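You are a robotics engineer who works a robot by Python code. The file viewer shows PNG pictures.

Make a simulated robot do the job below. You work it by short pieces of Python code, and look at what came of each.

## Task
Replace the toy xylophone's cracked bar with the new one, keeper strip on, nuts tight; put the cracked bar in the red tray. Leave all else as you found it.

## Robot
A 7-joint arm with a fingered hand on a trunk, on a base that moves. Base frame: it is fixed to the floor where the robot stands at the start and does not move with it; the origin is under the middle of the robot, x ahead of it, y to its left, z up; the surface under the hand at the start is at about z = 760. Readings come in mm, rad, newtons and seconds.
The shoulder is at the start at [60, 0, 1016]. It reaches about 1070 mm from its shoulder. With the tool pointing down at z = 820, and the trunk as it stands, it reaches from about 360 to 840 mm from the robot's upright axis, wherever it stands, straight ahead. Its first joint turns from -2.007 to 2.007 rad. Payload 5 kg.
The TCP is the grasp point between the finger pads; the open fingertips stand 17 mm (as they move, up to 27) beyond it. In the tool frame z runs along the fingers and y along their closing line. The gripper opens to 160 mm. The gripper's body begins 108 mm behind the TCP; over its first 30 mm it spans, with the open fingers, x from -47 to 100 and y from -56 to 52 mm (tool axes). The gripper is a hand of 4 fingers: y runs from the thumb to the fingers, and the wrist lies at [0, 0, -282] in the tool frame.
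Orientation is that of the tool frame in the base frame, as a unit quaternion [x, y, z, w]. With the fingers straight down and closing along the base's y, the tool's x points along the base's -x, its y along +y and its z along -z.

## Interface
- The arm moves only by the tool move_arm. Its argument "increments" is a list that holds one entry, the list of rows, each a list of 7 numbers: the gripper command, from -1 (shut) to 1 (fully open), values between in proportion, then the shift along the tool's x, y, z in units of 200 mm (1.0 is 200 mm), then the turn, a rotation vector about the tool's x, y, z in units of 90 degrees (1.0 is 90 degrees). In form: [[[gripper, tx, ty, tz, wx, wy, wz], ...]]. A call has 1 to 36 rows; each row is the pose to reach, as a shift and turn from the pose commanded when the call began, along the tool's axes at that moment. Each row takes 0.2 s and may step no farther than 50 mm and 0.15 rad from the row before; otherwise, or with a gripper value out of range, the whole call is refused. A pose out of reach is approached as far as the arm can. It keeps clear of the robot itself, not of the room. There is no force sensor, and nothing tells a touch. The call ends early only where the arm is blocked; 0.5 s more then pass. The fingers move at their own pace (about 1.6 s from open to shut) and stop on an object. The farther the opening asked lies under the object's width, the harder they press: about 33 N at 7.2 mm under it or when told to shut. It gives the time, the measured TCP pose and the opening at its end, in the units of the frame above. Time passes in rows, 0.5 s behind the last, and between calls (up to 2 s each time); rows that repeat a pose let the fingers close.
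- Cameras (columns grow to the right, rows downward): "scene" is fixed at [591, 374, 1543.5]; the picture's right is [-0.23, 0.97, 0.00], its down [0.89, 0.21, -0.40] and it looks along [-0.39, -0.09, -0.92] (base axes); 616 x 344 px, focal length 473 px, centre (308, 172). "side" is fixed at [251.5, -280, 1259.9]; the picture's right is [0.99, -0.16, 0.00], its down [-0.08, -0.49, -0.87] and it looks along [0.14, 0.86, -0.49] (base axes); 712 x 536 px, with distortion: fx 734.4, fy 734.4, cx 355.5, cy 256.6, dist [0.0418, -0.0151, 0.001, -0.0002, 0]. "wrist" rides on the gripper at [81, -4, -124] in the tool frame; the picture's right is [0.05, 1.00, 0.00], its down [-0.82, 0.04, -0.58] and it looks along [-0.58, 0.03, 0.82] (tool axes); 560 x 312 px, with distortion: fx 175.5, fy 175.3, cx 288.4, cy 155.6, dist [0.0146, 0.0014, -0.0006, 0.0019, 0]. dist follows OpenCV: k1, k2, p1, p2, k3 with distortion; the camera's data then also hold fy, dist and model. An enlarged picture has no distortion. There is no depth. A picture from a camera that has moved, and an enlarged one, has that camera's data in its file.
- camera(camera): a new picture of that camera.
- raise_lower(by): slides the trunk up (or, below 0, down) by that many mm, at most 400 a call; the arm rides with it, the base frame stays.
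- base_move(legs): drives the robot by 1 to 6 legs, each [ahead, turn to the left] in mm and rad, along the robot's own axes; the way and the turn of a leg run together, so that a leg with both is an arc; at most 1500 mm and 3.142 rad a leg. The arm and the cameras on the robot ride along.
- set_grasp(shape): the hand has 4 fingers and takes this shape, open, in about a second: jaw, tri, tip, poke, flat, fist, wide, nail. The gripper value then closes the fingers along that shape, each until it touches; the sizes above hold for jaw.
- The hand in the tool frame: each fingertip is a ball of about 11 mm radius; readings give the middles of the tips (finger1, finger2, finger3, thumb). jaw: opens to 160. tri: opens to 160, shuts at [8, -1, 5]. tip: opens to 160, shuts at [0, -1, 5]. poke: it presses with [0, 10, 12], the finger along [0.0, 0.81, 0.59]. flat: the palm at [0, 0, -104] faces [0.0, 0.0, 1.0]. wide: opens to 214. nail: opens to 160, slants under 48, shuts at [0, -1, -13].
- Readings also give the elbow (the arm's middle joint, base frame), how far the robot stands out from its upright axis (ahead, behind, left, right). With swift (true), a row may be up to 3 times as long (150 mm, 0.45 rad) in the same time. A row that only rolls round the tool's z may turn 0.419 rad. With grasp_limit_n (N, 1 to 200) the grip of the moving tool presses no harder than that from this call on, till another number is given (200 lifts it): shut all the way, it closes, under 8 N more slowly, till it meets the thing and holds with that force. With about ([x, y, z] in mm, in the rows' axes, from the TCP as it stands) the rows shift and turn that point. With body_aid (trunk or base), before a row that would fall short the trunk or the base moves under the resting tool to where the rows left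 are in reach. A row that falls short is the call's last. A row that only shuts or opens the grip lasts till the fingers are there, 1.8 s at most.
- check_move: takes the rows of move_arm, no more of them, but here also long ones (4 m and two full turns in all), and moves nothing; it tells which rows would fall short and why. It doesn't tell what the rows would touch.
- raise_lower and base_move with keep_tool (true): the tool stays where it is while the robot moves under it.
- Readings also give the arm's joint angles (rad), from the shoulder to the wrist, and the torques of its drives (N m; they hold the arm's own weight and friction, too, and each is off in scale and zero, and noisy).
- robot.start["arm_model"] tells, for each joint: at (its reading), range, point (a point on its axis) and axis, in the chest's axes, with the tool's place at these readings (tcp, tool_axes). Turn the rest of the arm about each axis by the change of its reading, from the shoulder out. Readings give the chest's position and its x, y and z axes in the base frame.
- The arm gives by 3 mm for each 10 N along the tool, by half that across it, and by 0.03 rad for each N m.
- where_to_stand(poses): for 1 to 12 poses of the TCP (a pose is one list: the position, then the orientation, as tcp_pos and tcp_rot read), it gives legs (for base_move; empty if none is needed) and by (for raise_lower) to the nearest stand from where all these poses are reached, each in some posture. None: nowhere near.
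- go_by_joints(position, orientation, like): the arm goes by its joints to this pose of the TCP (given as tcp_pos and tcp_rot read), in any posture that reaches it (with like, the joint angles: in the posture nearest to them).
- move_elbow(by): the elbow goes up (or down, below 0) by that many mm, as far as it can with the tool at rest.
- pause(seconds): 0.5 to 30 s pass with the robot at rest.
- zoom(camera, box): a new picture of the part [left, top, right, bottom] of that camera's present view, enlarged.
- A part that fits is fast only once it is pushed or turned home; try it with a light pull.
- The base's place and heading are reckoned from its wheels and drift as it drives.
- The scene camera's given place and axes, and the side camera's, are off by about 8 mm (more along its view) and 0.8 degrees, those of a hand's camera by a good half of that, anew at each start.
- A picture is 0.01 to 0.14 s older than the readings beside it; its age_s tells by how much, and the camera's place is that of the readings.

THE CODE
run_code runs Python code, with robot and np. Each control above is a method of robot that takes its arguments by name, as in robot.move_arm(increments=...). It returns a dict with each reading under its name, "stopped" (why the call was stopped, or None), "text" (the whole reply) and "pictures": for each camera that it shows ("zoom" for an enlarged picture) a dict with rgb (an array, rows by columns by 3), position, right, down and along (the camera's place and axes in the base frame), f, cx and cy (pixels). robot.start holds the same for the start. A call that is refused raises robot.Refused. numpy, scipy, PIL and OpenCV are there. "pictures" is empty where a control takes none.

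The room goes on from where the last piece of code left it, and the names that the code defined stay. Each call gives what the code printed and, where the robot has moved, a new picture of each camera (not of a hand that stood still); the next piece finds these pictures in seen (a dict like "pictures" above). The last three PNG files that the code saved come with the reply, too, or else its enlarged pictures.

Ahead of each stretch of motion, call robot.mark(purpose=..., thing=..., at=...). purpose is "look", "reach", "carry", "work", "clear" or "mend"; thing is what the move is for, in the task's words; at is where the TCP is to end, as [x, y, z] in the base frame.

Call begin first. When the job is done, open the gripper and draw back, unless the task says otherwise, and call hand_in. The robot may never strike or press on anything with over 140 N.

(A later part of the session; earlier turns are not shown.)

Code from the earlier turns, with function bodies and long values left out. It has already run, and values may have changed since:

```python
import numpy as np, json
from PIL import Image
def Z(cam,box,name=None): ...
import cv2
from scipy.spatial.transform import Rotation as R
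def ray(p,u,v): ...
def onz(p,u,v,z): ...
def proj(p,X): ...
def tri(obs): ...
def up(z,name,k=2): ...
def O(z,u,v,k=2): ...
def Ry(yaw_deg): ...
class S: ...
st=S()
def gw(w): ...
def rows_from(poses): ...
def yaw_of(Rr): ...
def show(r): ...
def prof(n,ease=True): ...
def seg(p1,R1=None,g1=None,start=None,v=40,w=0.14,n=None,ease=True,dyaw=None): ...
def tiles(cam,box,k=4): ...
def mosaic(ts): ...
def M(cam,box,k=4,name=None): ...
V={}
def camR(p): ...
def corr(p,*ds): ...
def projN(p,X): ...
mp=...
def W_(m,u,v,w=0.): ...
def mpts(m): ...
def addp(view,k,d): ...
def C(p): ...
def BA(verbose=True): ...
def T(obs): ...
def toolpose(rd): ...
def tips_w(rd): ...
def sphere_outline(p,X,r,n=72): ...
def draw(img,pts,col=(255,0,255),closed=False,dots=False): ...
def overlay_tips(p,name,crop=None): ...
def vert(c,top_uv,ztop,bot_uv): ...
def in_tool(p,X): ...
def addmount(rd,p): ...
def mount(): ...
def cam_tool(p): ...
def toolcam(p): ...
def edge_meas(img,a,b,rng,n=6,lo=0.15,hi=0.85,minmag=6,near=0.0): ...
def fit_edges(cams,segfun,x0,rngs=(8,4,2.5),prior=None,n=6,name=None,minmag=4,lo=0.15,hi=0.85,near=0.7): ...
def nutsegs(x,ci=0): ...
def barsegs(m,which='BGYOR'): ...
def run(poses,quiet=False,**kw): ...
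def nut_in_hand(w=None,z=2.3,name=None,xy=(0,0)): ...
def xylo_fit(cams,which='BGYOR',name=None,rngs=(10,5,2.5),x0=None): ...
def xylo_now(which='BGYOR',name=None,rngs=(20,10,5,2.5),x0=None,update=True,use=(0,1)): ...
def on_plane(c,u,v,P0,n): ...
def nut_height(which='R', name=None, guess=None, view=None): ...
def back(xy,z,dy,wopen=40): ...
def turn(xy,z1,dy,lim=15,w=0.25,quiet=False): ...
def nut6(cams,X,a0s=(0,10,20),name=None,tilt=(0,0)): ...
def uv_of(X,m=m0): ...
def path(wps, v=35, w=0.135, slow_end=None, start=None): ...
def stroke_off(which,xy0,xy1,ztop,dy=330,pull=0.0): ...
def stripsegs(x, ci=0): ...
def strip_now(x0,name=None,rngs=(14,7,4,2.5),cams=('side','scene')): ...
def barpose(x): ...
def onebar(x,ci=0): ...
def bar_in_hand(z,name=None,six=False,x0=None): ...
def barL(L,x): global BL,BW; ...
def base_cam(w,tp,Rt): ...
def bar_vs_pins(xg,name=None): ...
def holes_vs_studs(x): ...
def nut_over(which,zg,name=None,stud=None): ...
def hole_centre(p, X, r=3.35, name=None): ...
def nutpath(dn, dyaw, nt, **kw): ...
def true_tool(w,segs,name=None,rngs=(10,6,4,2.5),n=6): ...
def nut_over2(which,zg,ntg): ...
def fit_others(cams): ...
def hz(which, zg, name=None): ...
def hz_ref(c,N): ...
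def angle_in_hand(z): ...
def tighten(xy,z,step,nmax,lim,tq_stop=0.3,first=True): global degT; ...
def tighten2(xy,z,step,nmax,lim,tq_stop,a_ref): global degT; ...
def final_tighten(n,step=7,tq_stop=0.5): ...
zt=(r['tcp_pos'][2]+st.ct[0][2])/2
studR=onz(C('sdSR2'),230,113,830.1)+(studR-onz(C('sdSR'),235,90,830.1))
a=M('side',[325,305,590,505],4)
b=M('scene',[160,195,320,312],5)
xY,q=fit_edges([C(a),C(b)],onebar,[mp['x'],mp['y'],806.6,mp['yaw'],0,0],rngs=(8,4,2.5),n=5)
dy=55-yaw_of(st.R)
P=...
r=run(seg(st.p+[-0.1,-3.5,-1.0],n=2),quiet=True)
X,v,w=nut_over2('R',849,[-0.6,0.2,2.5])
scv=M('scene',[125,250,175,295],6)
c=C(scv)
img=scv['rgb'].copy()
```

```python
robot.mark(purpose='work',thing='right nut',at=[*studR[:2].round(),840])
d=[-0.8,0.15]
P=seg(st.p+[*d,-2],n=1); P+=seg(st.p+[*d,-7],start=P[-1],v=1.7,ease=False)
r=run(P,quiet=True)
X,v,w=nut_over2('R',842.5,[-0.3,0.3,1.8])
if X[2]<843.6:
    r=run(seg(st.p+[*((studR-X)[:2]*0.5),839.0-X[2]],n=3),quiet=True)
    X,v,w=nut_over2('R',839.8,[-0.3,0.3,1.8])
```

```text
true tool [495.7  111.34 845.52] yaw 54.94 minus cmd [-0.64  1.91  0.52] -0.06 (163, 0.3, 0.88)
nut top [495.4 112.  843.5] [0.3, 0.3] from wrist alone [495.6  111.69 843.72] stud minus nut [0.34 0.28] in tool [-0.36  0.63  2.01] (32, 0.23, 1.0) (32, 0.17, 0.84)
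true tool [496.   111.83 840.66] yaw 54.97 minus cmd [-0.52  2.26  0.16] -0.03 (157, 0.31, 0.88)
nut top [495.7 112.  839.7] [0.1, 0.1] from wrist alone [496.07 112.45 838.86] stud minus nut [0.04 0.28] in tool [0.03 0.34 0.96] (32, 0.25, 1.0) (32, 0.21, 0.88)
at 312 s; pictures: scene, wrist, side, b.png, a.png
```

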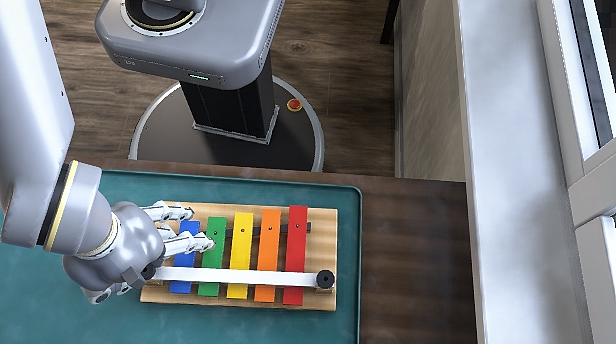

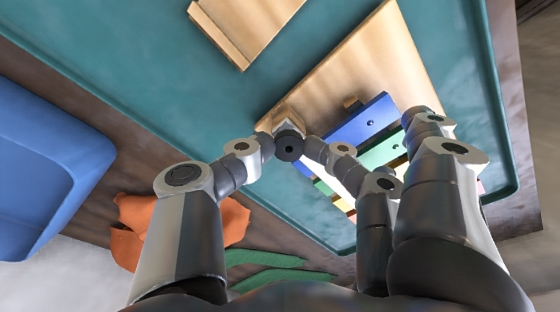

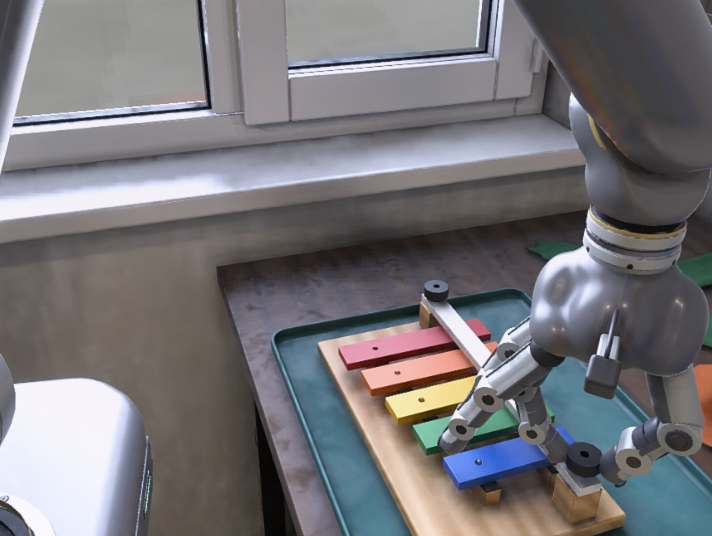

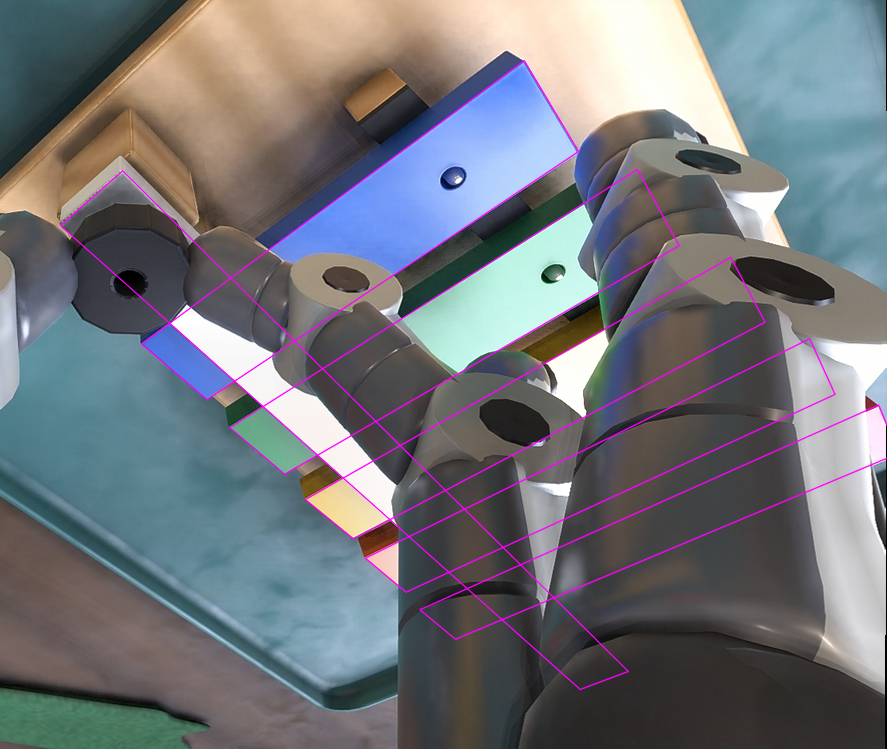

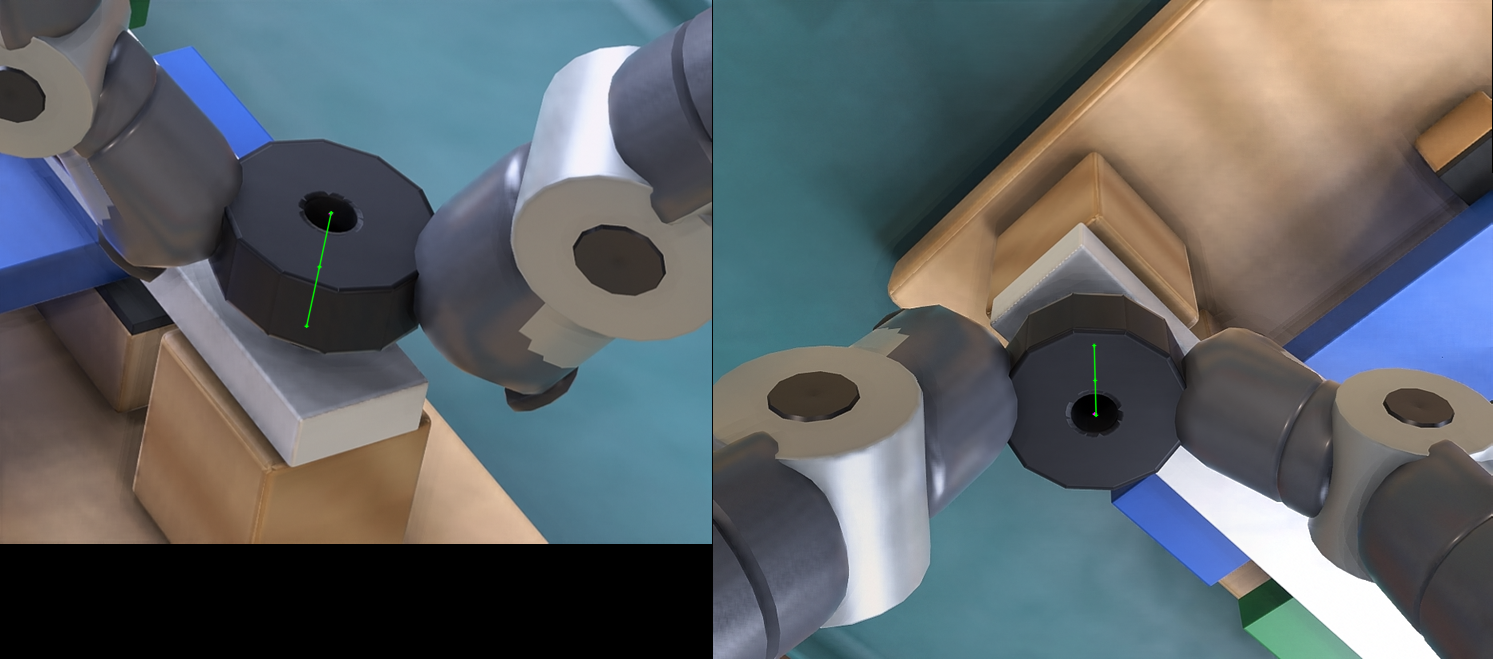

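```python
nt=np.array([-0.2,0.3,1.5]); XY_R=(st.p+st.R.apply(nt))[:2]; print(XY_R,st.p)
r=run(nutpath(np.array([0.2,0,0.1]),-310,nt,w=0.22)); degR=310
x=nut_in_hand(z=1.5,name='a.png')
XY_R=XY_R+[0.2,0]
back(XY_R,841.6,330); x=nut_in_hand(z=2.4)
_=xylo_now(rngs=(10,5,2.5)); z=hz('R',839,'b.png')
```

```text
[496.38571554 109.9073918 ] [496.51674587 109.57148846 840.5       ]
t 317.5 pos [495.3, 109.7, 840.9] yaw 104.95 zaxis [ 0.0012  0.0016 -1.    ] w 23.2 stopped None
   cmd [496.9 109.8 840.6] yaw 105.00 q [-0.782, 0.337, -0.609, 2.084, 0.026, 0.927, 2.646] tq [0.85, -24.27, -5.05, -11.26, -0.57, -0.46, -0.04]
   tips [[30.8, 98.9, 3.3], [-1.0, 21.0, 5.5], [-29.7, 95.8, 5.0], [-0.1, -23.1, 3.6]]
   by cam [495.69 110.7  841.4 ] yaw 104.89 z [-0.0014  0.0019 -1.    ]
nut in hand [-3.4   0.35  5.39] at z [-0.89  0.16  1.5 ] ang 14.5 (29, 0.28, 1.0)
nut in hand [ 0.76 -0.38  0.7 ] at z [-0.32 -0.3   2.4 ] ang 14.3 (36, 0.32, 1.0)
toy [432.33 236.36] yaw 11.84 vs start [ 0.08 -0.39] 1.46 (258, 0.52, 0.79)
  studs [496.27 111.56 835.83] [444.07 376.01 835.83]
nut R top by hole 838.43 (32, 0.22, 0.91)
at 322 s; pictures: scene, wrist, side, a.png, b.png
```

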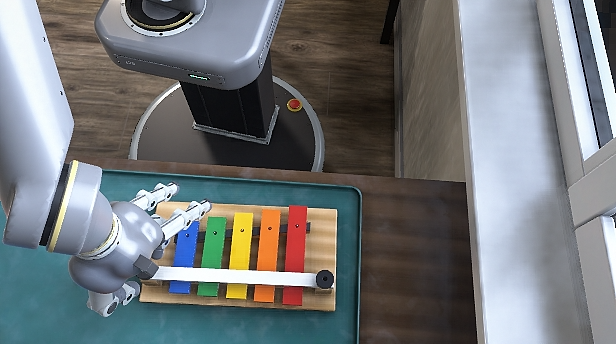

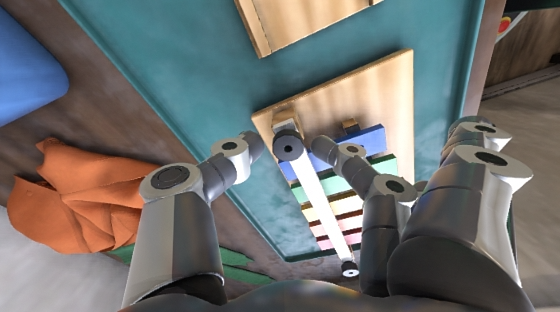

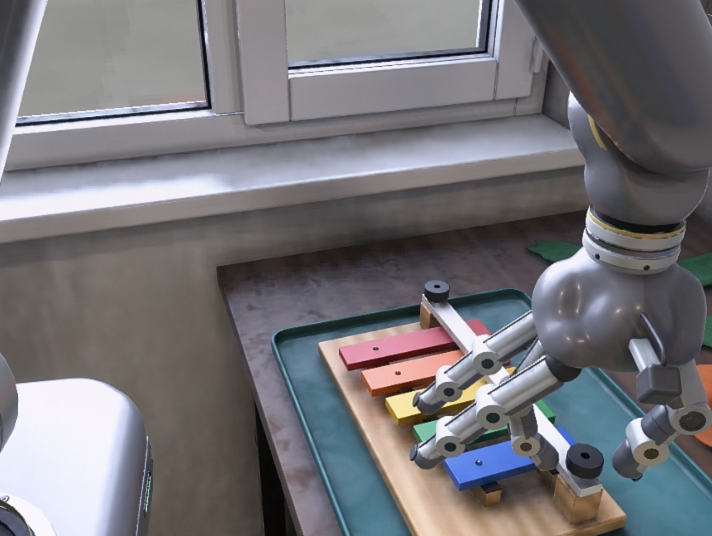

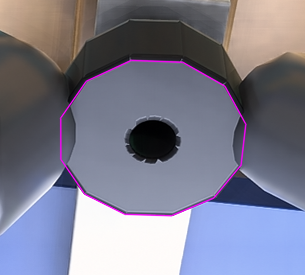

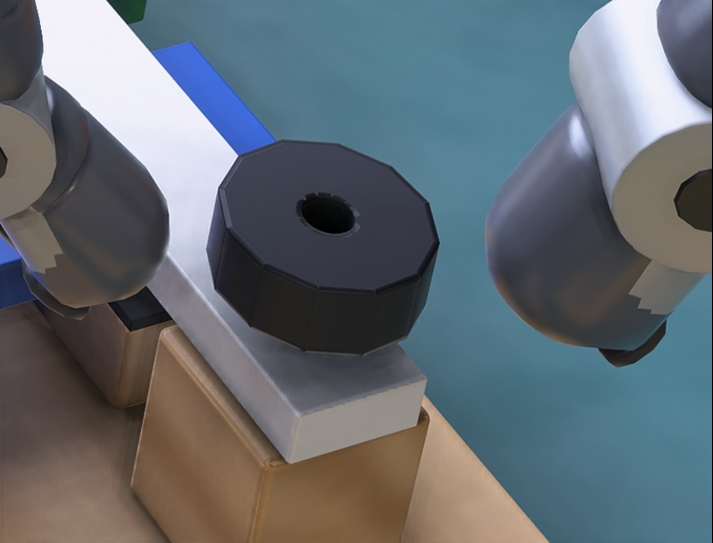

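```python
XY_R=XY_R+[0.2,0.3]
for i in range(3):
    z1=max(st.p[2]-0.92,840.6)
    r=turn(XY_R,z1,-330,quiet=True); degR+=330
    print('end',r['tcp_pos'],r['gripper_width'],'tq',r['joint torques'][-1],'lag %.2f'%(yaw_of(st.ct[1])-yaw_of(st.R))); x=nut_in_hand(z=3)
    ok=r['gripper_width']>22 and abs(x[1])<2.5 and r['joint torques'][-1]<0.06
    if not ok: break
    back(XY_R,840.6,330); x=nut_in_hand(z=3)
    _=xylo_now(rngs=(10,5,2.5)); zn=hz('R',z-0.9,'b.png'); print('DROP %.2f'%(z-zn),degR); ok=abs(z-zn-0.92)<0.5 and zn>836.2; z=zn
    if not ok: break
```

```text
end [496.4, 110.8, 840.4] 23.1 tq 0.02 lag -0.08
nut in hand [-2.46 -0.8   5.23] at z [-1.03 -0.89  3.  ] ang 13.4 (29, 0.25, 1.0)
nut in hand [ 0.58 -0.56  1.13] at z [-0.61 -0.47  3.  ] ang 13.4 (36, 0.26, 1.0)
toy [432.62 236.26] yaw 11.92 vs start [ 0.37 -0.49] 1.54 (260, 0.5, 0.75)
  studs [496.73 111.56 835.83] [444.16 375.92 835.83]
nut R top by hole 837.51 (32, 0.2, 0.91)
DROP 0.92 640
end [495.2, 110.0, 840.3] 24.1 tq -0.05 lag -0.32
nut in hand [-3.37 -0.45  7.89] at z [-0.26 -0.66  3.  ] ang 12.3 (30, 0.05, 1.0)
nut in hand [-1.58  0.15  5.54] at z [0.03 0.03 3.  ] ang 13.0 (36, 0.37, 0.89)
toy [432.66 236.16] yaw 11.92 vs start [ 0.41 -0.59] 1.53 (260, 0.5, 0.77)
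  studs [496.76 111.45 835.83] [444.22 375.83 835.83]
nut R top by hole 836.62 (32, 0.21, 0.88)
DROP 0.89 970
end [496.1, 111.0, 840.3] 25.6 tq 0.0 lag -0.01
nut in hand [-1.99 -0.39  6.74] at z [ 0.36 -0.56  3.  ] ang 12.4 (29, 0.27, 0.97)
nut in hand [-1.18 -0.28  6.92] at z [ 1.26 -0.46  3.  ] ang 12.7 (36, 0.37, 1.0)
toy [432.73 236.28] yaw 11.94 vs start [ 0.48 -0.47] 1.56 (258, 0.5, 0.74)
  studs [496.88 111.6  835.83] [444.23 375.95 835.83]
nut R top by hole 835.86 (32, 0.76, 0.66)
DROP 0.77 1300
at 357 s; pictures: scene, wrist, side, b.png
```

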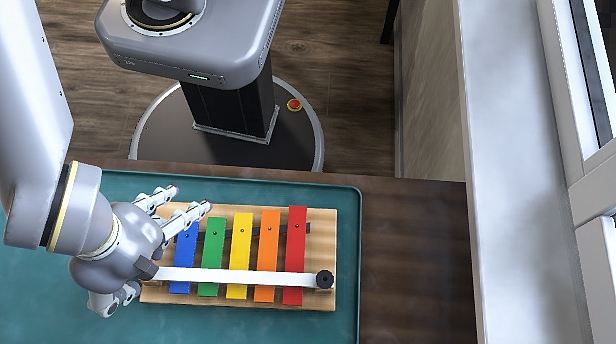

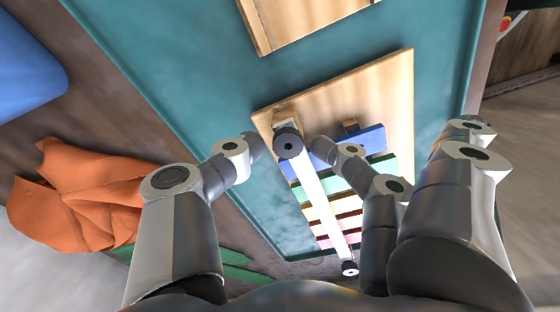

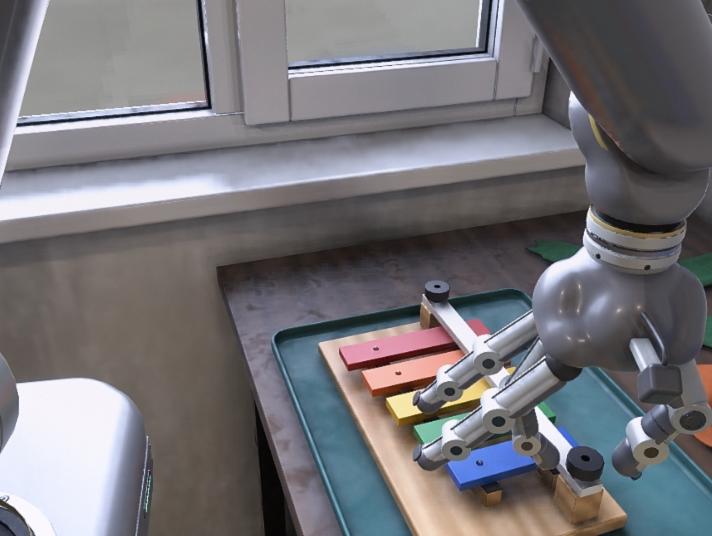

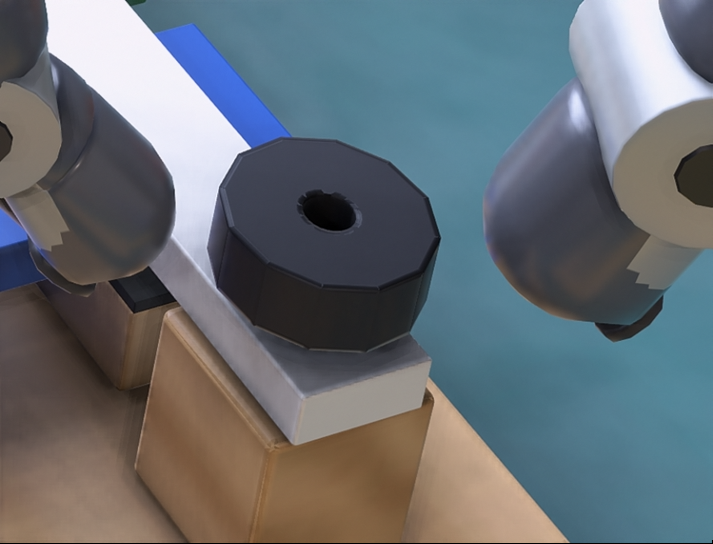

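```python
degT=0
Rn=R.from_rotvec([0,0,np.radians(2.5)])*st.R; p=np.r_[XY_R,840.1]
P=[(gw(40),p,Rn),(gw(18),p,Rn)]; P+=seg([*XY_R,840.2],dyaw=-105,w=0.16,start=P[-1])
r=run(P,grasp_limit_n=18,quiet=True); degT=105; print(r['joint torques'][-1],r['gripper_width'],r['tcp_pos']); x=nut_in_hand(z=4.3)
if r['joint torques'][-1]<0.06: r=tighten(XY_R,840.2,30,5,18,0.06,first=False)
_=xylo_now(rngs=(10,5,2.5)); w=M('wrist',[235,110,345,185],6,'a.png')
```

```text
-0.08 25.2 [496.4, 109.4, 839.6]
nut in hand [-1.22 -0.57  5.79] at z [-0.28 -0.63  4.3 ] ang 15.0 (29, 0.31, 0.97)
deg 135 yaw -57.5 tq -0.02 lag -0.18 w 25.2 z 839.6  nut in hand [-0.57 -0.82  5.07] at z [ 0.09 -0.87  4.  ] ang 13.4 (25, 0.28, 0.96)
deg 165 yaw -87.5 tq 0.01 lag 0.19 w 25.2 z 839.5  nut in hand [-0.68 -0.63  5.05] at z [-0.03 -0.68  4.  ] ang 12.8 (26, 0.24, 0.88)
deg 195 yaw -117.5 tq 0.07 lag 0.02 w 25.2 z 839.5  nut in hand [-1.35 -0.81  6.02] at z [-0.07 -0.9   4.  ] ang 11.3 (28, 0.34, 0.86)
toy [432.71 236.34] yaw 11.81 vs start [ 0.46 -0.41] 1.43 (280, 0.53, 0.72)
  studs [496.57 111.51 835.83] [444.53 375.98 835.83]
at 367 s; pictures: scene, wrist, side, a.png
```

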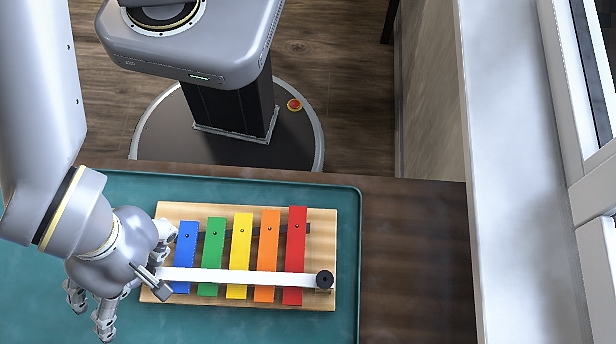

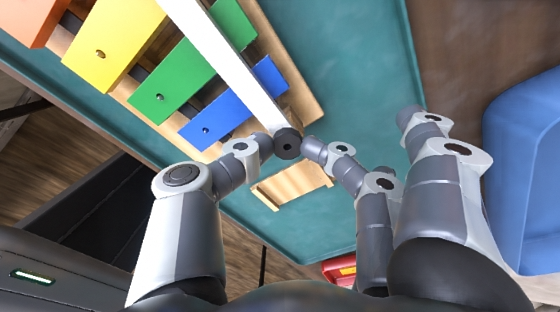

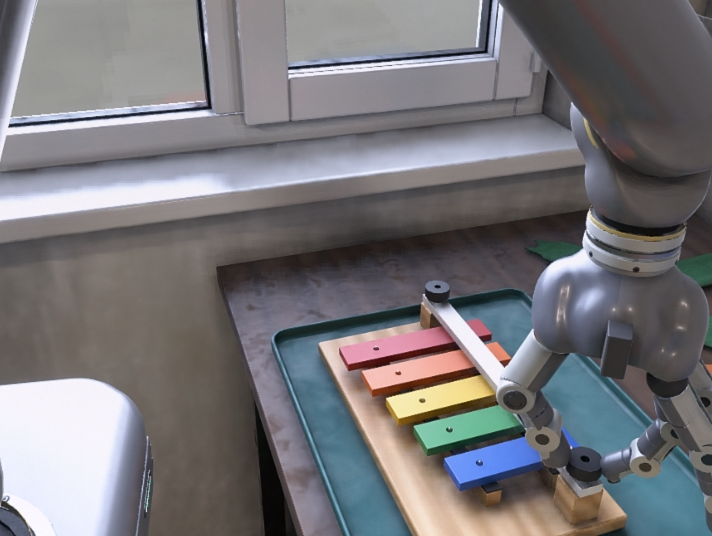

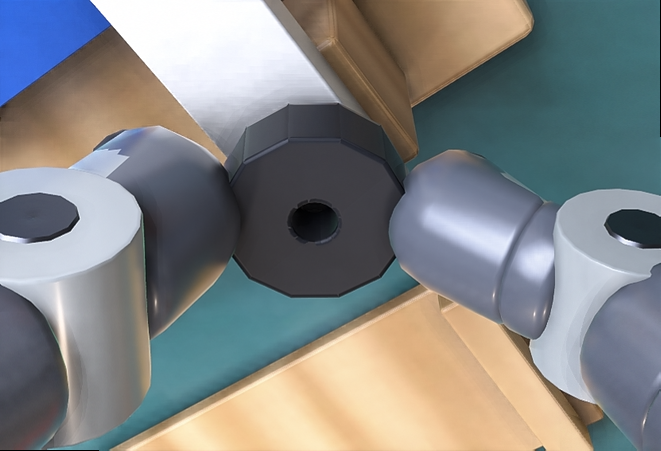

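```python
P=[(gw(40),st.p,st.R)]
P+=seg([*XY_R,838.5],dyaw=45,start=P[-1],w=0.14,ease=False); P+=seg([*XY_R,836.0],dyaw=23,start=P[-1],w=0.14,ease=False)
r=run(P); x=nut_in_hand(z=0)
o=toolcam(w)['position']; c0=o+(x[:3]-o)*(0-o[2])/(x[2]-o[2])
p=st.p+st.R.apply([c0[0],c0[1]+0.4,0])
r=run([(gw(40),p,st.R),(gw(16),p,st.R)],grasp_limit_n=33,quiet=True); print(r['gripper_width'],r['joint torques'][-1],r['tcp_pos']); x=nut_in_hand(z=0)
r=run(seg(st.p,dyaw=-35,w=0.09),quiet=True); print('yaw %.1f'%yaw_of(st.R),'tq',r['joint torques'][-1]); a,x=angle_in_hand(0)
if r['joint torques'][-1]<0.3 and 8<a<22: final_tighten(4,step=9,tq_stop=0.38)
w=M('wrist',[235,110,345,185],6,'a.png')
```

```text
t 371.4 pos [495.6, 110.5, 837.1] yaw -49.54 zaxis [ 0.0027  0.001  -1.    ] w 39.3 stopped None
   cmd [496.8 110.2 836. ] yaw -49.50 q [-0.173, 0.295, 0.084, 2.087, -0.265, 0.883, -0.661] tq [-0.01, -27.21, 0.08, -12.26, 0.15, -0.14, -0.04]
   tips [[30.1, 123.6, -14.9], [0.4, 30.2, 7.7], [-30.6, 124.3, -14.5], [0.4, -33.5, 3.5]]
   by cam [496.18 109.72 835.04] yaw -49.60 z [ 0.0008  0.0006 -1.    ]
nut in hand [ 1.01 -1.18 -0.7 ] at z [ 0.56 -1.15 -0.  ] ang 19.2 (36, 0.18, 1.0)
23.1 -0.09 [494.5, 109.8, 835.7]
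nut in hand [-0.7  -0.67  0.57] at z [-0.33 -0.7   0.  ] ang 18.6 (29, 0.29, 0.93)
yaw -84.5 tq 0.19
nut in hand [-1.69 -0.9   1.96] at z [-0.41 -0.98  0.  ] ang 11.5 (30, 0.34, 1.0)
yaw -93.5 tq 0.23 lag 0.64 w 23.0 z 835.3  nut in hand [-1.86 -0.95  2.29] at z [-0.37 -1.04  0.  ] ang 10.3 (29, 0.3, 0.97)
toy [434.24 237.44] yaw 10.78 vs start [1.99 0.69] 0.40 (129, 0.65, 0.78)
  studs [495.86 111.49 835.83] [448.56 376.85 835.83]
at 377 s; pictures: scene, wrist, side, a.png
```

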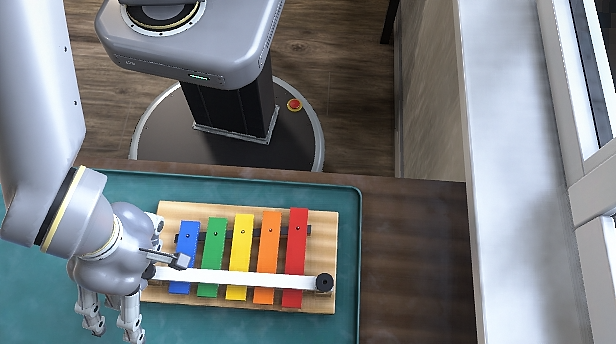

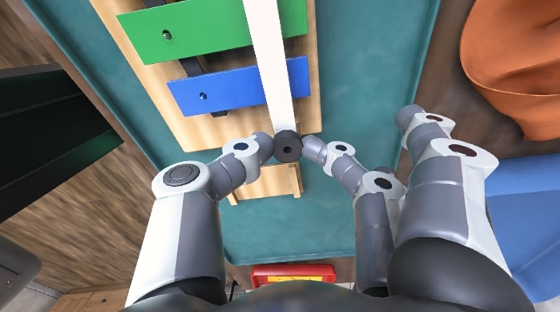

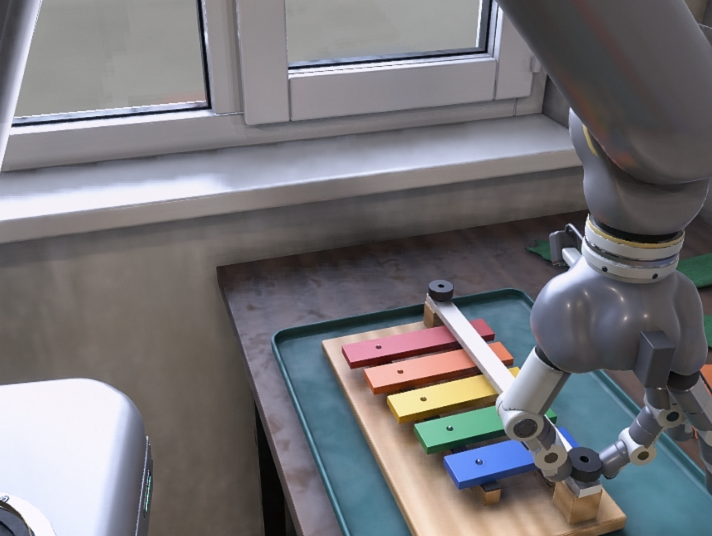

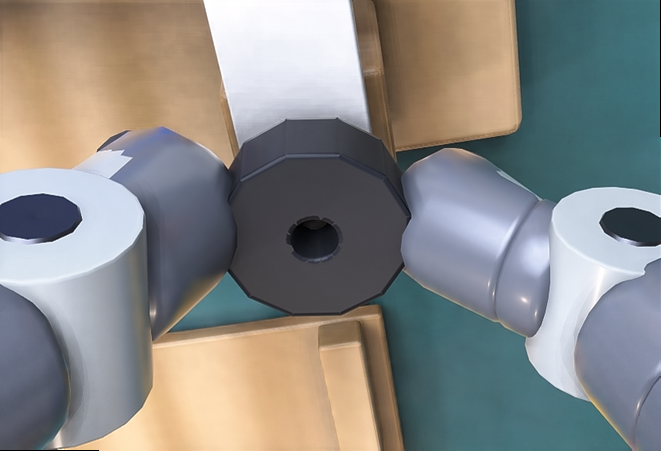

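```python
for i in range(3):
    r=run(seg(st.p+[0,0,-0.5],dyaw=-9,w=0.1,ease=False),quiet=True)
    lag=(yaw_of(st.ct[1])-yaw_of(st.R)+180)%360-180
    print('yaw %.1f'%yaw_of(st.R),'tq',r['joint torques'][-1],'lag %.2f'%lag,'w',r['gripper_width'],'z',r['tcp_pos'][2],end='  ')
    a,x=angle_in_hand(0); y0=mp['yaw']; _=xylo_now(rngs=(30,16,8,2.5),name='b.png')
    if r['joint torques'][-1]>0.37 or np.degrees(y0-mp['yaw'])>3.0 or a<4 or a>25 or r['gripper_width']<22: break
w=M('wrist',[235,110,345,185],6,'a.png')
```

```text
yaw -102.5 tq 0.24 lag 0.65 w 23.1 z 834.4  nut in hand [-1.83 -0.9   2.1 ] at z [-0.46 -0.99  0.  ] ang 9.4 (29, 0.25, 1.0)
toy [434.37 237.32] yaw 10.74 vs start [2.11 0.57] 0.36 (285, 0.53, 0.74)
  studs [495.89 111.32 835.83] [448.79 376.72 835.83]
yaw -111.5 tq 0.37 lag 1.10 w 23.1 z 834.1  nut in hand [ 0.4  -0.66 -1.2 ] at z [-0.38 -0.61  0.  ] ang 8.2 (29, 0.05, 1.0)
toy [434.37 237.33] yaw 10.74 vs start [2.12 0.58] 0.36 (286, 0.52, 0.75)
  studs [495.89 111.33 835.83] [448.8  376.73 835.83]
yaw -120.5 tq 0.34 lag 0.94 w 23.1 z 834.3  nut in hand [ 0.45 -0.63 -1.23] at z [-0.35 -0.58  0.  ] ang 6.5 (29, 0.05, 0.97)
toy [434.37 237.38] yaw 10.75 vs start [2.12 0.62] 0.37 (287, 0.51, 0.73)
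  studs [495.91 111.39 835.83] [448.78 376.78 835.83]
at 380 s; pictures: scene, wrist, side, b.png, a.png
```

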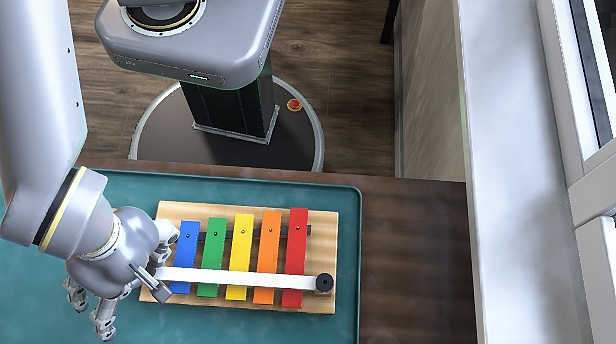

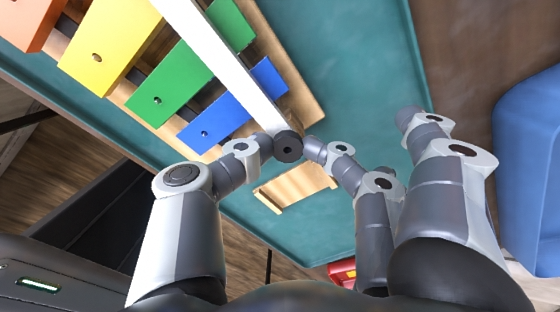

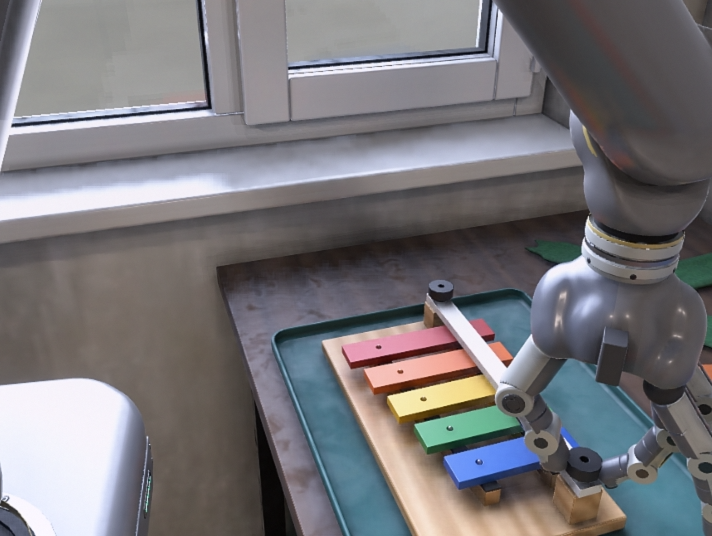

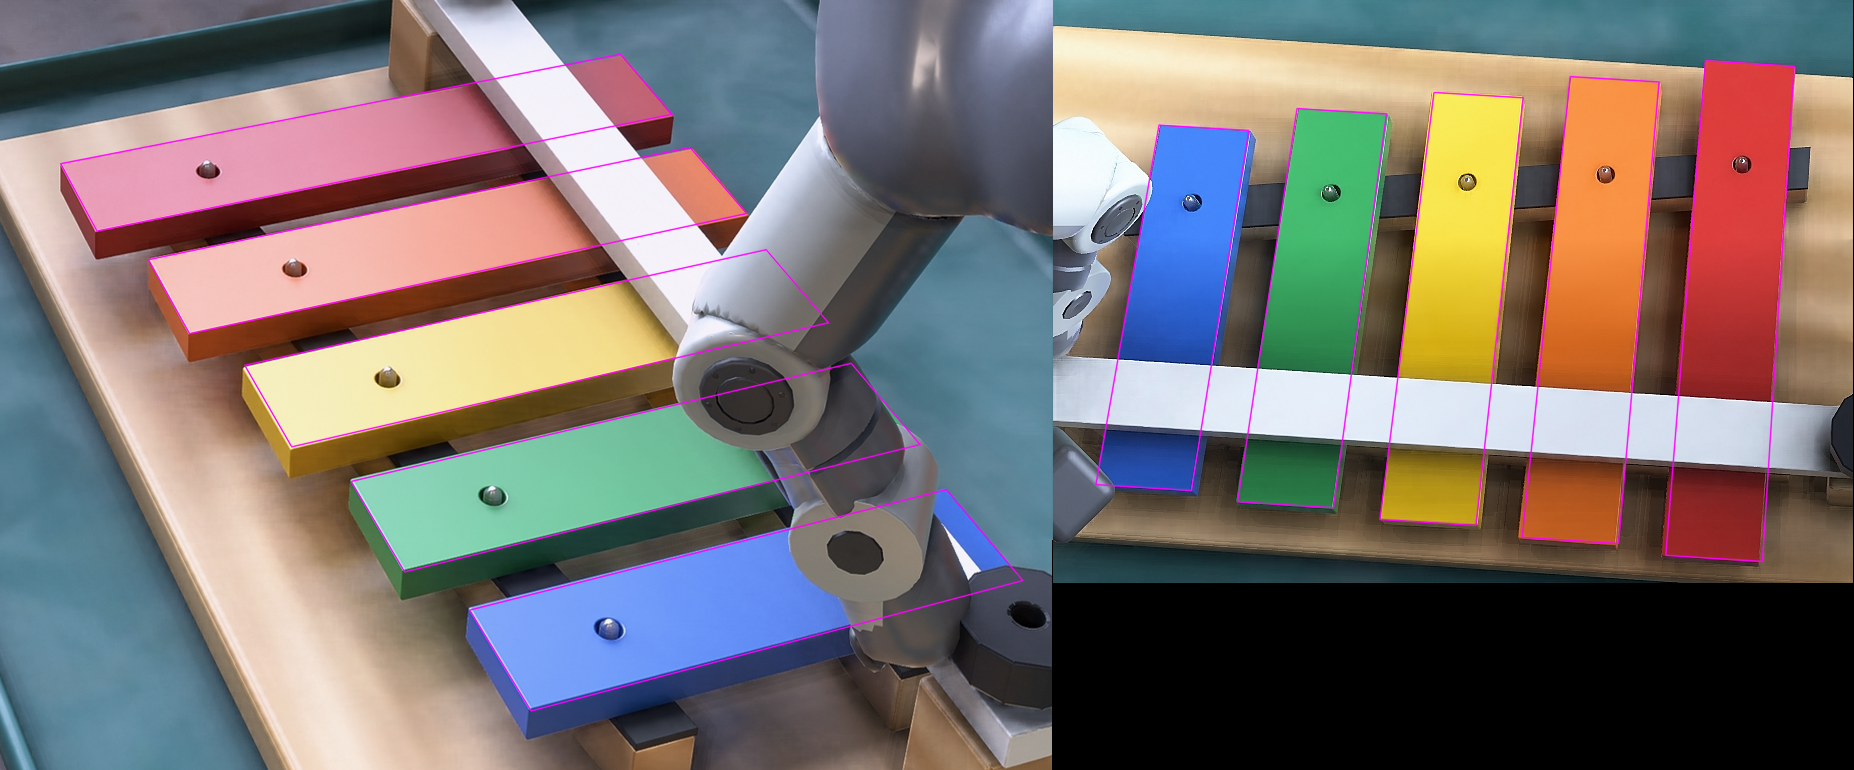

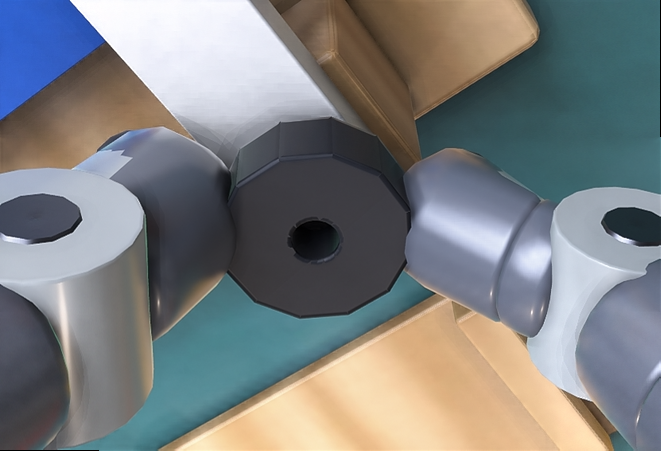

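```python
print(st.p, yaw_of(st.R), st.g)
robot.mark(purpose='clear', thing='right nut', at=[480,120,960])
r=run([(gw(40),st.p,st.R)])
r=run(path([(st.p+np.array([0,0,35.]),0,None),(np.array([480.,120,960]),30,1.0)]))
print(r['text'] if isinstance(r,dict) and 'text' in r else r)
```

```text
[495.85388619 110.14342974 834.5       ] -120.50000000000004 -0.8
t 381.1 pos [494.2, 111.8, 834.0] yaw -120.25 zaxis [ 0.  0. -1.] w 40.6 stopped None
   cmd [495.9 110.1 834.5] yaw -120.50 q [-0.363, 0.295, -0.127, 2.093, -0.176, 0.881, 0.497] tq [-0.33, -27.41, -0.85, -12.34, 0.01, -0.12, -0.07]
   tips [[30.2, 121.4, -11.7], [-0.2, 29.4, 6.8], [-29.7, 124.1, -13.9], [-0.3, -33.5, 3.4]]
   by cam [494.35 111.09 835.98] yaw -120.41 z [-0.0003  0.0005 -1.    ]
t 383.0 pos [480.1, 120.3, 959.7] yaw -90.65 zaxis [ 0.0042 -0.0043 -1.    ] w 129.6 stopped None
   cmd [480. 120. 960.] yaw -90.50 q [-0.351, 0.087, -0.072, 1.993, -0.344, 1.244, -0.056] tq [-0.57, -23.17, -0.67, -14.59, 0.06, -0.1, -0.02]
   tips [[30.1, 125.2, -15.1], [0.3, 80.6, 7.6], [-30.4, 124.8, -14.9], [-0.4, -79.8, 5.3]]
   by cam [479.09 118.79 959.49] yaw -90.76 z [ 0.004  -0.0058 -1.    ]
t: 383.0
tcp_pos: [480.1, 120.3, 959.7]
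tcp_rot: [0.711, 0.703, 0.0, 0.003]
gripper_width: 129.6
shape: tip
fingertips: [[30.1, 125.2, -15.1], [0.3, 80.6, 7.6], [-30.4, 124.8, -14.9], [-0.4, -79.8, 5.3]]
joint angles: [-0.351, 0.087, -0.072, 1.993, -0.344, 1.244, -0.056]
joint torques: [-0.57, -23.17, -0.67, -14.59, 0.06, -0.1, -0.02]
elbow: [131.7, 24.6, 1402.1]
joints allow a turn about the tool's z of: [2.967, -2.967]
trunk travel left (down, up): [-625.0, 365.0]
robot x, y, heading: [-2.9, -0.5, 0.004]
stands out: [619.0, 302.0, 345.0, 345.0]
chest position: [0.7, -0.2, 1015.8]
chest axes: [[1.0, 0.0, -0.0002], [0.0, 1.0, -0.0001], [0.0002, 0.0001, 1.0]]
at 383 s; pictures: scene, wrist, side
```

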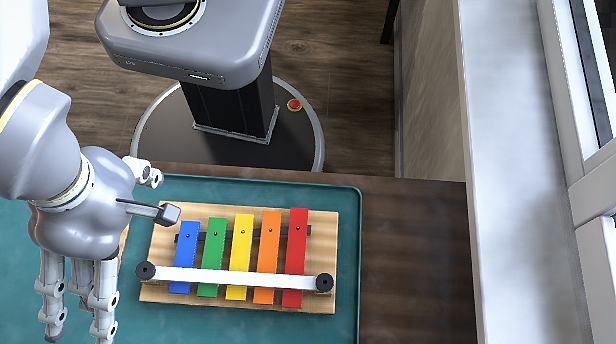

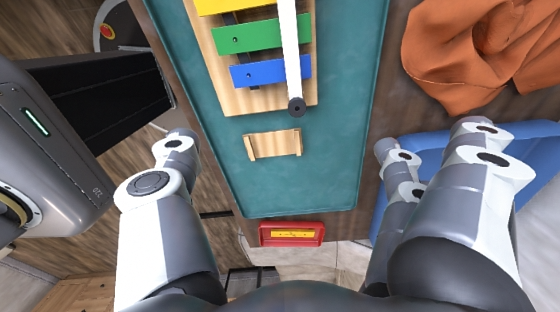

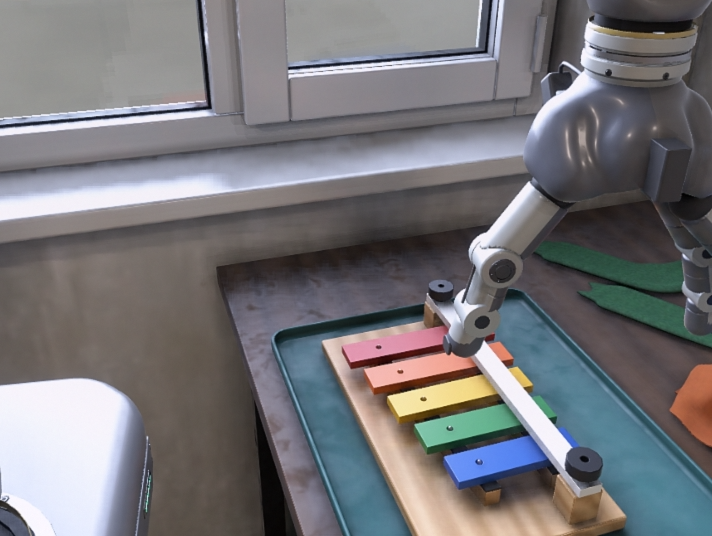

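```python
from PIL import Image
def zs(cam,box,name):
    z=robot.zoom(camera=cam,box=box)['pictures']['zoom']
    Image.fromarray(np.asarray(z['rgb']).astype('uint8')).save(name)
zs('side',[320,260,640,535],'f1.png')
zs('scene',[120,190,360,325],'f2.png')
zs('wrist',[240,205,340,262],'f3.png')
```

```text
at 383 s; pictures: f1.png, f2.png, f3.png
```

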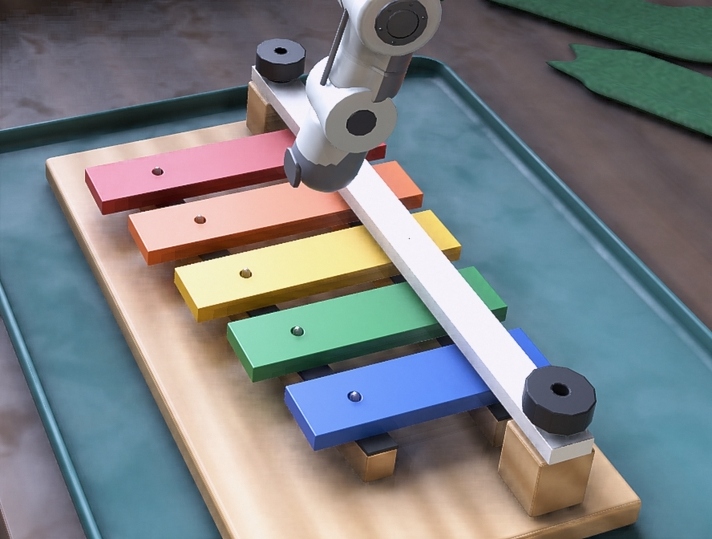

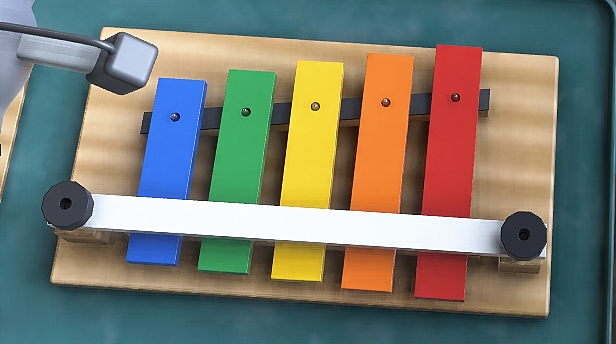

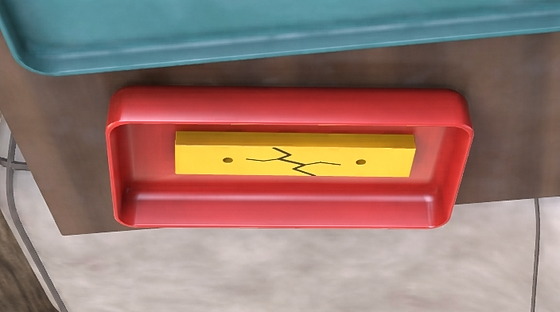

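```python
try:
    print(hz('R',835.5,'hR.png'))
except Exception as e:
    print('err',e)
try:
    print(xylo_now())
except Exception as e:
    print('err',e)
```

```text
nut R top by hole 835.17 (32, 0.18, 0.97)
835.1715951413539
toy [434.32 237.39] yaw 10.77 vs start [2.07 0.64] 0.39 (281, 0.54, 0.76)
  studs [495.91 111.42 835.83] [448.68 376.79 835.83]
({'position': array([ 251.5, -280. , 1259.9]), 'right': array([ 0.9873, -0.159 ,  0.    ]), 'down': array([-0.0783, -0.4858, -0.8706]), 'along': array([ 0.1384,  0.8595, -0.4921]), 'f': 2948.45, 'cx': 122.14292020373513, 'cy': -191.90916873322686, 'rgb': array([[[121, 114, 127],
        [123, 116, 129],
        [123, 115, 129],
        ...,
        [ 73,  66,  71],
        [ 72,  65,  70],
        [ 70,  63,  69]],

       [[120, 113, 126],
        [121, 114, 127],
        [123, 116, 129],
        ...,
        [ 73,  65,  70],
        [ 72,  65,  70],
        [ 70,  63,  69]],

       [[122, 115, 128],
        [121, 114, 127],
        [124, 116, 130],
        ...,
        [ 71,  64,  70],
        [ 71,  63,  69],
        [ 69,  63,  68]],

       ...,

       [[119, 116, 130],
        [117, 114, 129],
        [119, 114, 131],
        ...,
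        [115,  86,  58],
        [114,  85,  56],
        [  0,   0,   0]],

       [[116, 113, 127],
        [116, 111, 128],
        [116, 112, 128],
        ...,
        [115,  86,  58],
        [113,  84,  55],
        [  0,   0,   0]],

       [[118, 116, 131],
        [117, 113, 129],
        [117, 113, 129],
        ...,
        [  0,   0,   0],
        [  0,   0,   0],
        [  0,   0,   0]]], dtype=uint8), 'cam': 'side', 'read': {'stopped': None, 't': 383.0, 'tcp_pos': [480.1, 120.3, 959.7], 'tcp_rot': [0.711, 0.703, 0.0, 0.003], 'gripper_width': 129.6, 'shape': 'tip', 'fingertips': [[30.1, 125.2, -15.1], [0.3, 80.6, 7.6], [-30.4, 124.8, -14.9], [-0.4, -79.8, 5.3]], 'joint angles': [-0.351, 0.087, -0.072, 1.993, -0.344, 1.244, -0.056], 'joint torques': [-0.57, -23.17, -0.67, -14.59, 0.06, -0.1, -0.02], 'elbow': [131.7, 24.6, 1402.1], "joints allow a turn about the tool's z of": [2.967, -2.967], 'trunk travel left (down, up)': [-625.0, 365.0], 'robot x, y, heading': [-2.9, -0.5, 0.004], 'stands out': [619.0, 302.0, 345.0, 345.0], 'chest position': [0.7, -0.2, 1015.8], 'chest axes': [[1.0, 0.0, -0.0002], [0.0, 1.0, -0.0001], [0.0002, 0.0001, 1.0]]}, 'poss': array([[ 251.5, -280. , 1259.9],
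       [ 251.5, -280. , 1259.9],
       [ 251.5, -280. , 1259.9],
       [ 251.5, -280. , 1259.9]])}, {'position': array([ 591. ,  374. , 1543.5]), 'right': array([-0.2254,  0.9743,  0.    ]), 'down': array([ 0.8927,  0.2065, -0.4004]), 'along': array([-0.3901, -0.0903, -0.9163]), 'f': 2362.8, 'cx': 740.0, 'cy': -114.99999999999999, 'rgb': array([[[ 81, 143, 155],
        [ 81, 141, 154],
        [ 82, 141, 155],
        ...,
        [ 57, 109, 119],
        [ 57, 109, 119],
        [  0,   0,   0]],

       [[ 80, 142, 154],
        [ 83, 144, 158],
        [ 83, 142, 156],
        ...,
        [ 58, 110, 120],
        [ 57, 108, 118],
        [  0,   0,   0]],

       [[ 82, 144, 157],
        [ 81, 142, 155],
        [ 80, 140, 154],
        ...,
        [ 58, 110, 121],
        [ 59, 110, 120],
        [  0,   0,   0]],

       ...,

       [[ 44,  78,  85],
        [ 44,  78,  85],
        [ 43,  78,  85],
        ...,
        [131, 106,  74],
        [132, 108,  75],
        [  0,   0,   0]],

       [[ 47,  82,  90],
        [ 45,  79,  87],
        [ 46,  81,  88],
        ...,
        [131, 106,  74],
        [133, 108,  76],
        [  0,   0,   0]],

       [[  0,   0,   0],
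        [  0,   0,   0],
        [  0,   0,   0],
        ...,
        [  0,   0,   0],
        [  0,   0,   0],
        [  0,   0,   0]]], dtype=uint8), 'cam': 'scene', 'read': {'stopped': None, 't': 383.0, 'tcp_pos': [480.1, 120.3, 959.7], 'tcp_rot': [0.711, 0.703, 0.0, 0.003], 'gripper_width': 129.6, 'shape': 'tip', 'fingertips': [[30.1, 125.2, -15.1], [0.3, 80.6, 7.6], [-30.4, 124.8, -14.9], [-0.4, -79.8, 5.3]], 'joint angles': [-0.351, 0.087, -0.072, 1.993, -0.344, 1.244, -0.056], 'joint torques': [-0.57, -23.17, -0.67, -14.59, 0.06, -0.1, -0.02], 'elbow': [131.7, 24.6, 1402.1], "joints allow a turn about the tool's z of": [2.967, -2.967], 'trunk travel left (down, up)': [-625.0, 365.0], 'robot x, y, heading': [-2.9, -0.5, 0.004], 'stands out': [619.0, 302.0, 345.0, 345.0], 'chest position': [0.7, -0.2, 1015.8], 'chest axes': [[1.0, 0.0, -0.0002], [0.0, 1.0, -0.0001], [0.0002, 0.0001, 1.0]]}, 'poss': array([[ 591. ,  374. , 1543.5],
       [ 591. ,  374. , 1543.5],
       [ 591. ,  374. , 1543.5],
       [ 591. ,  374. , 1543.5]])})
at 383 s; pictures: hR.png
```

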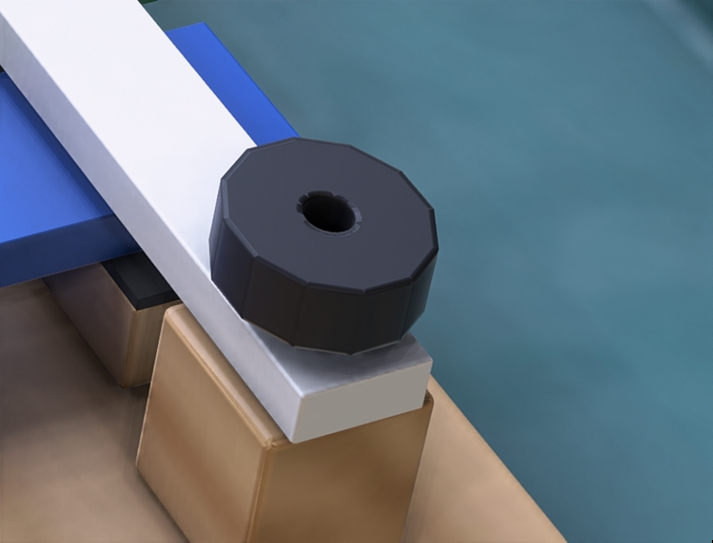

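Request:
hand_in()

```text
Handed in.
```

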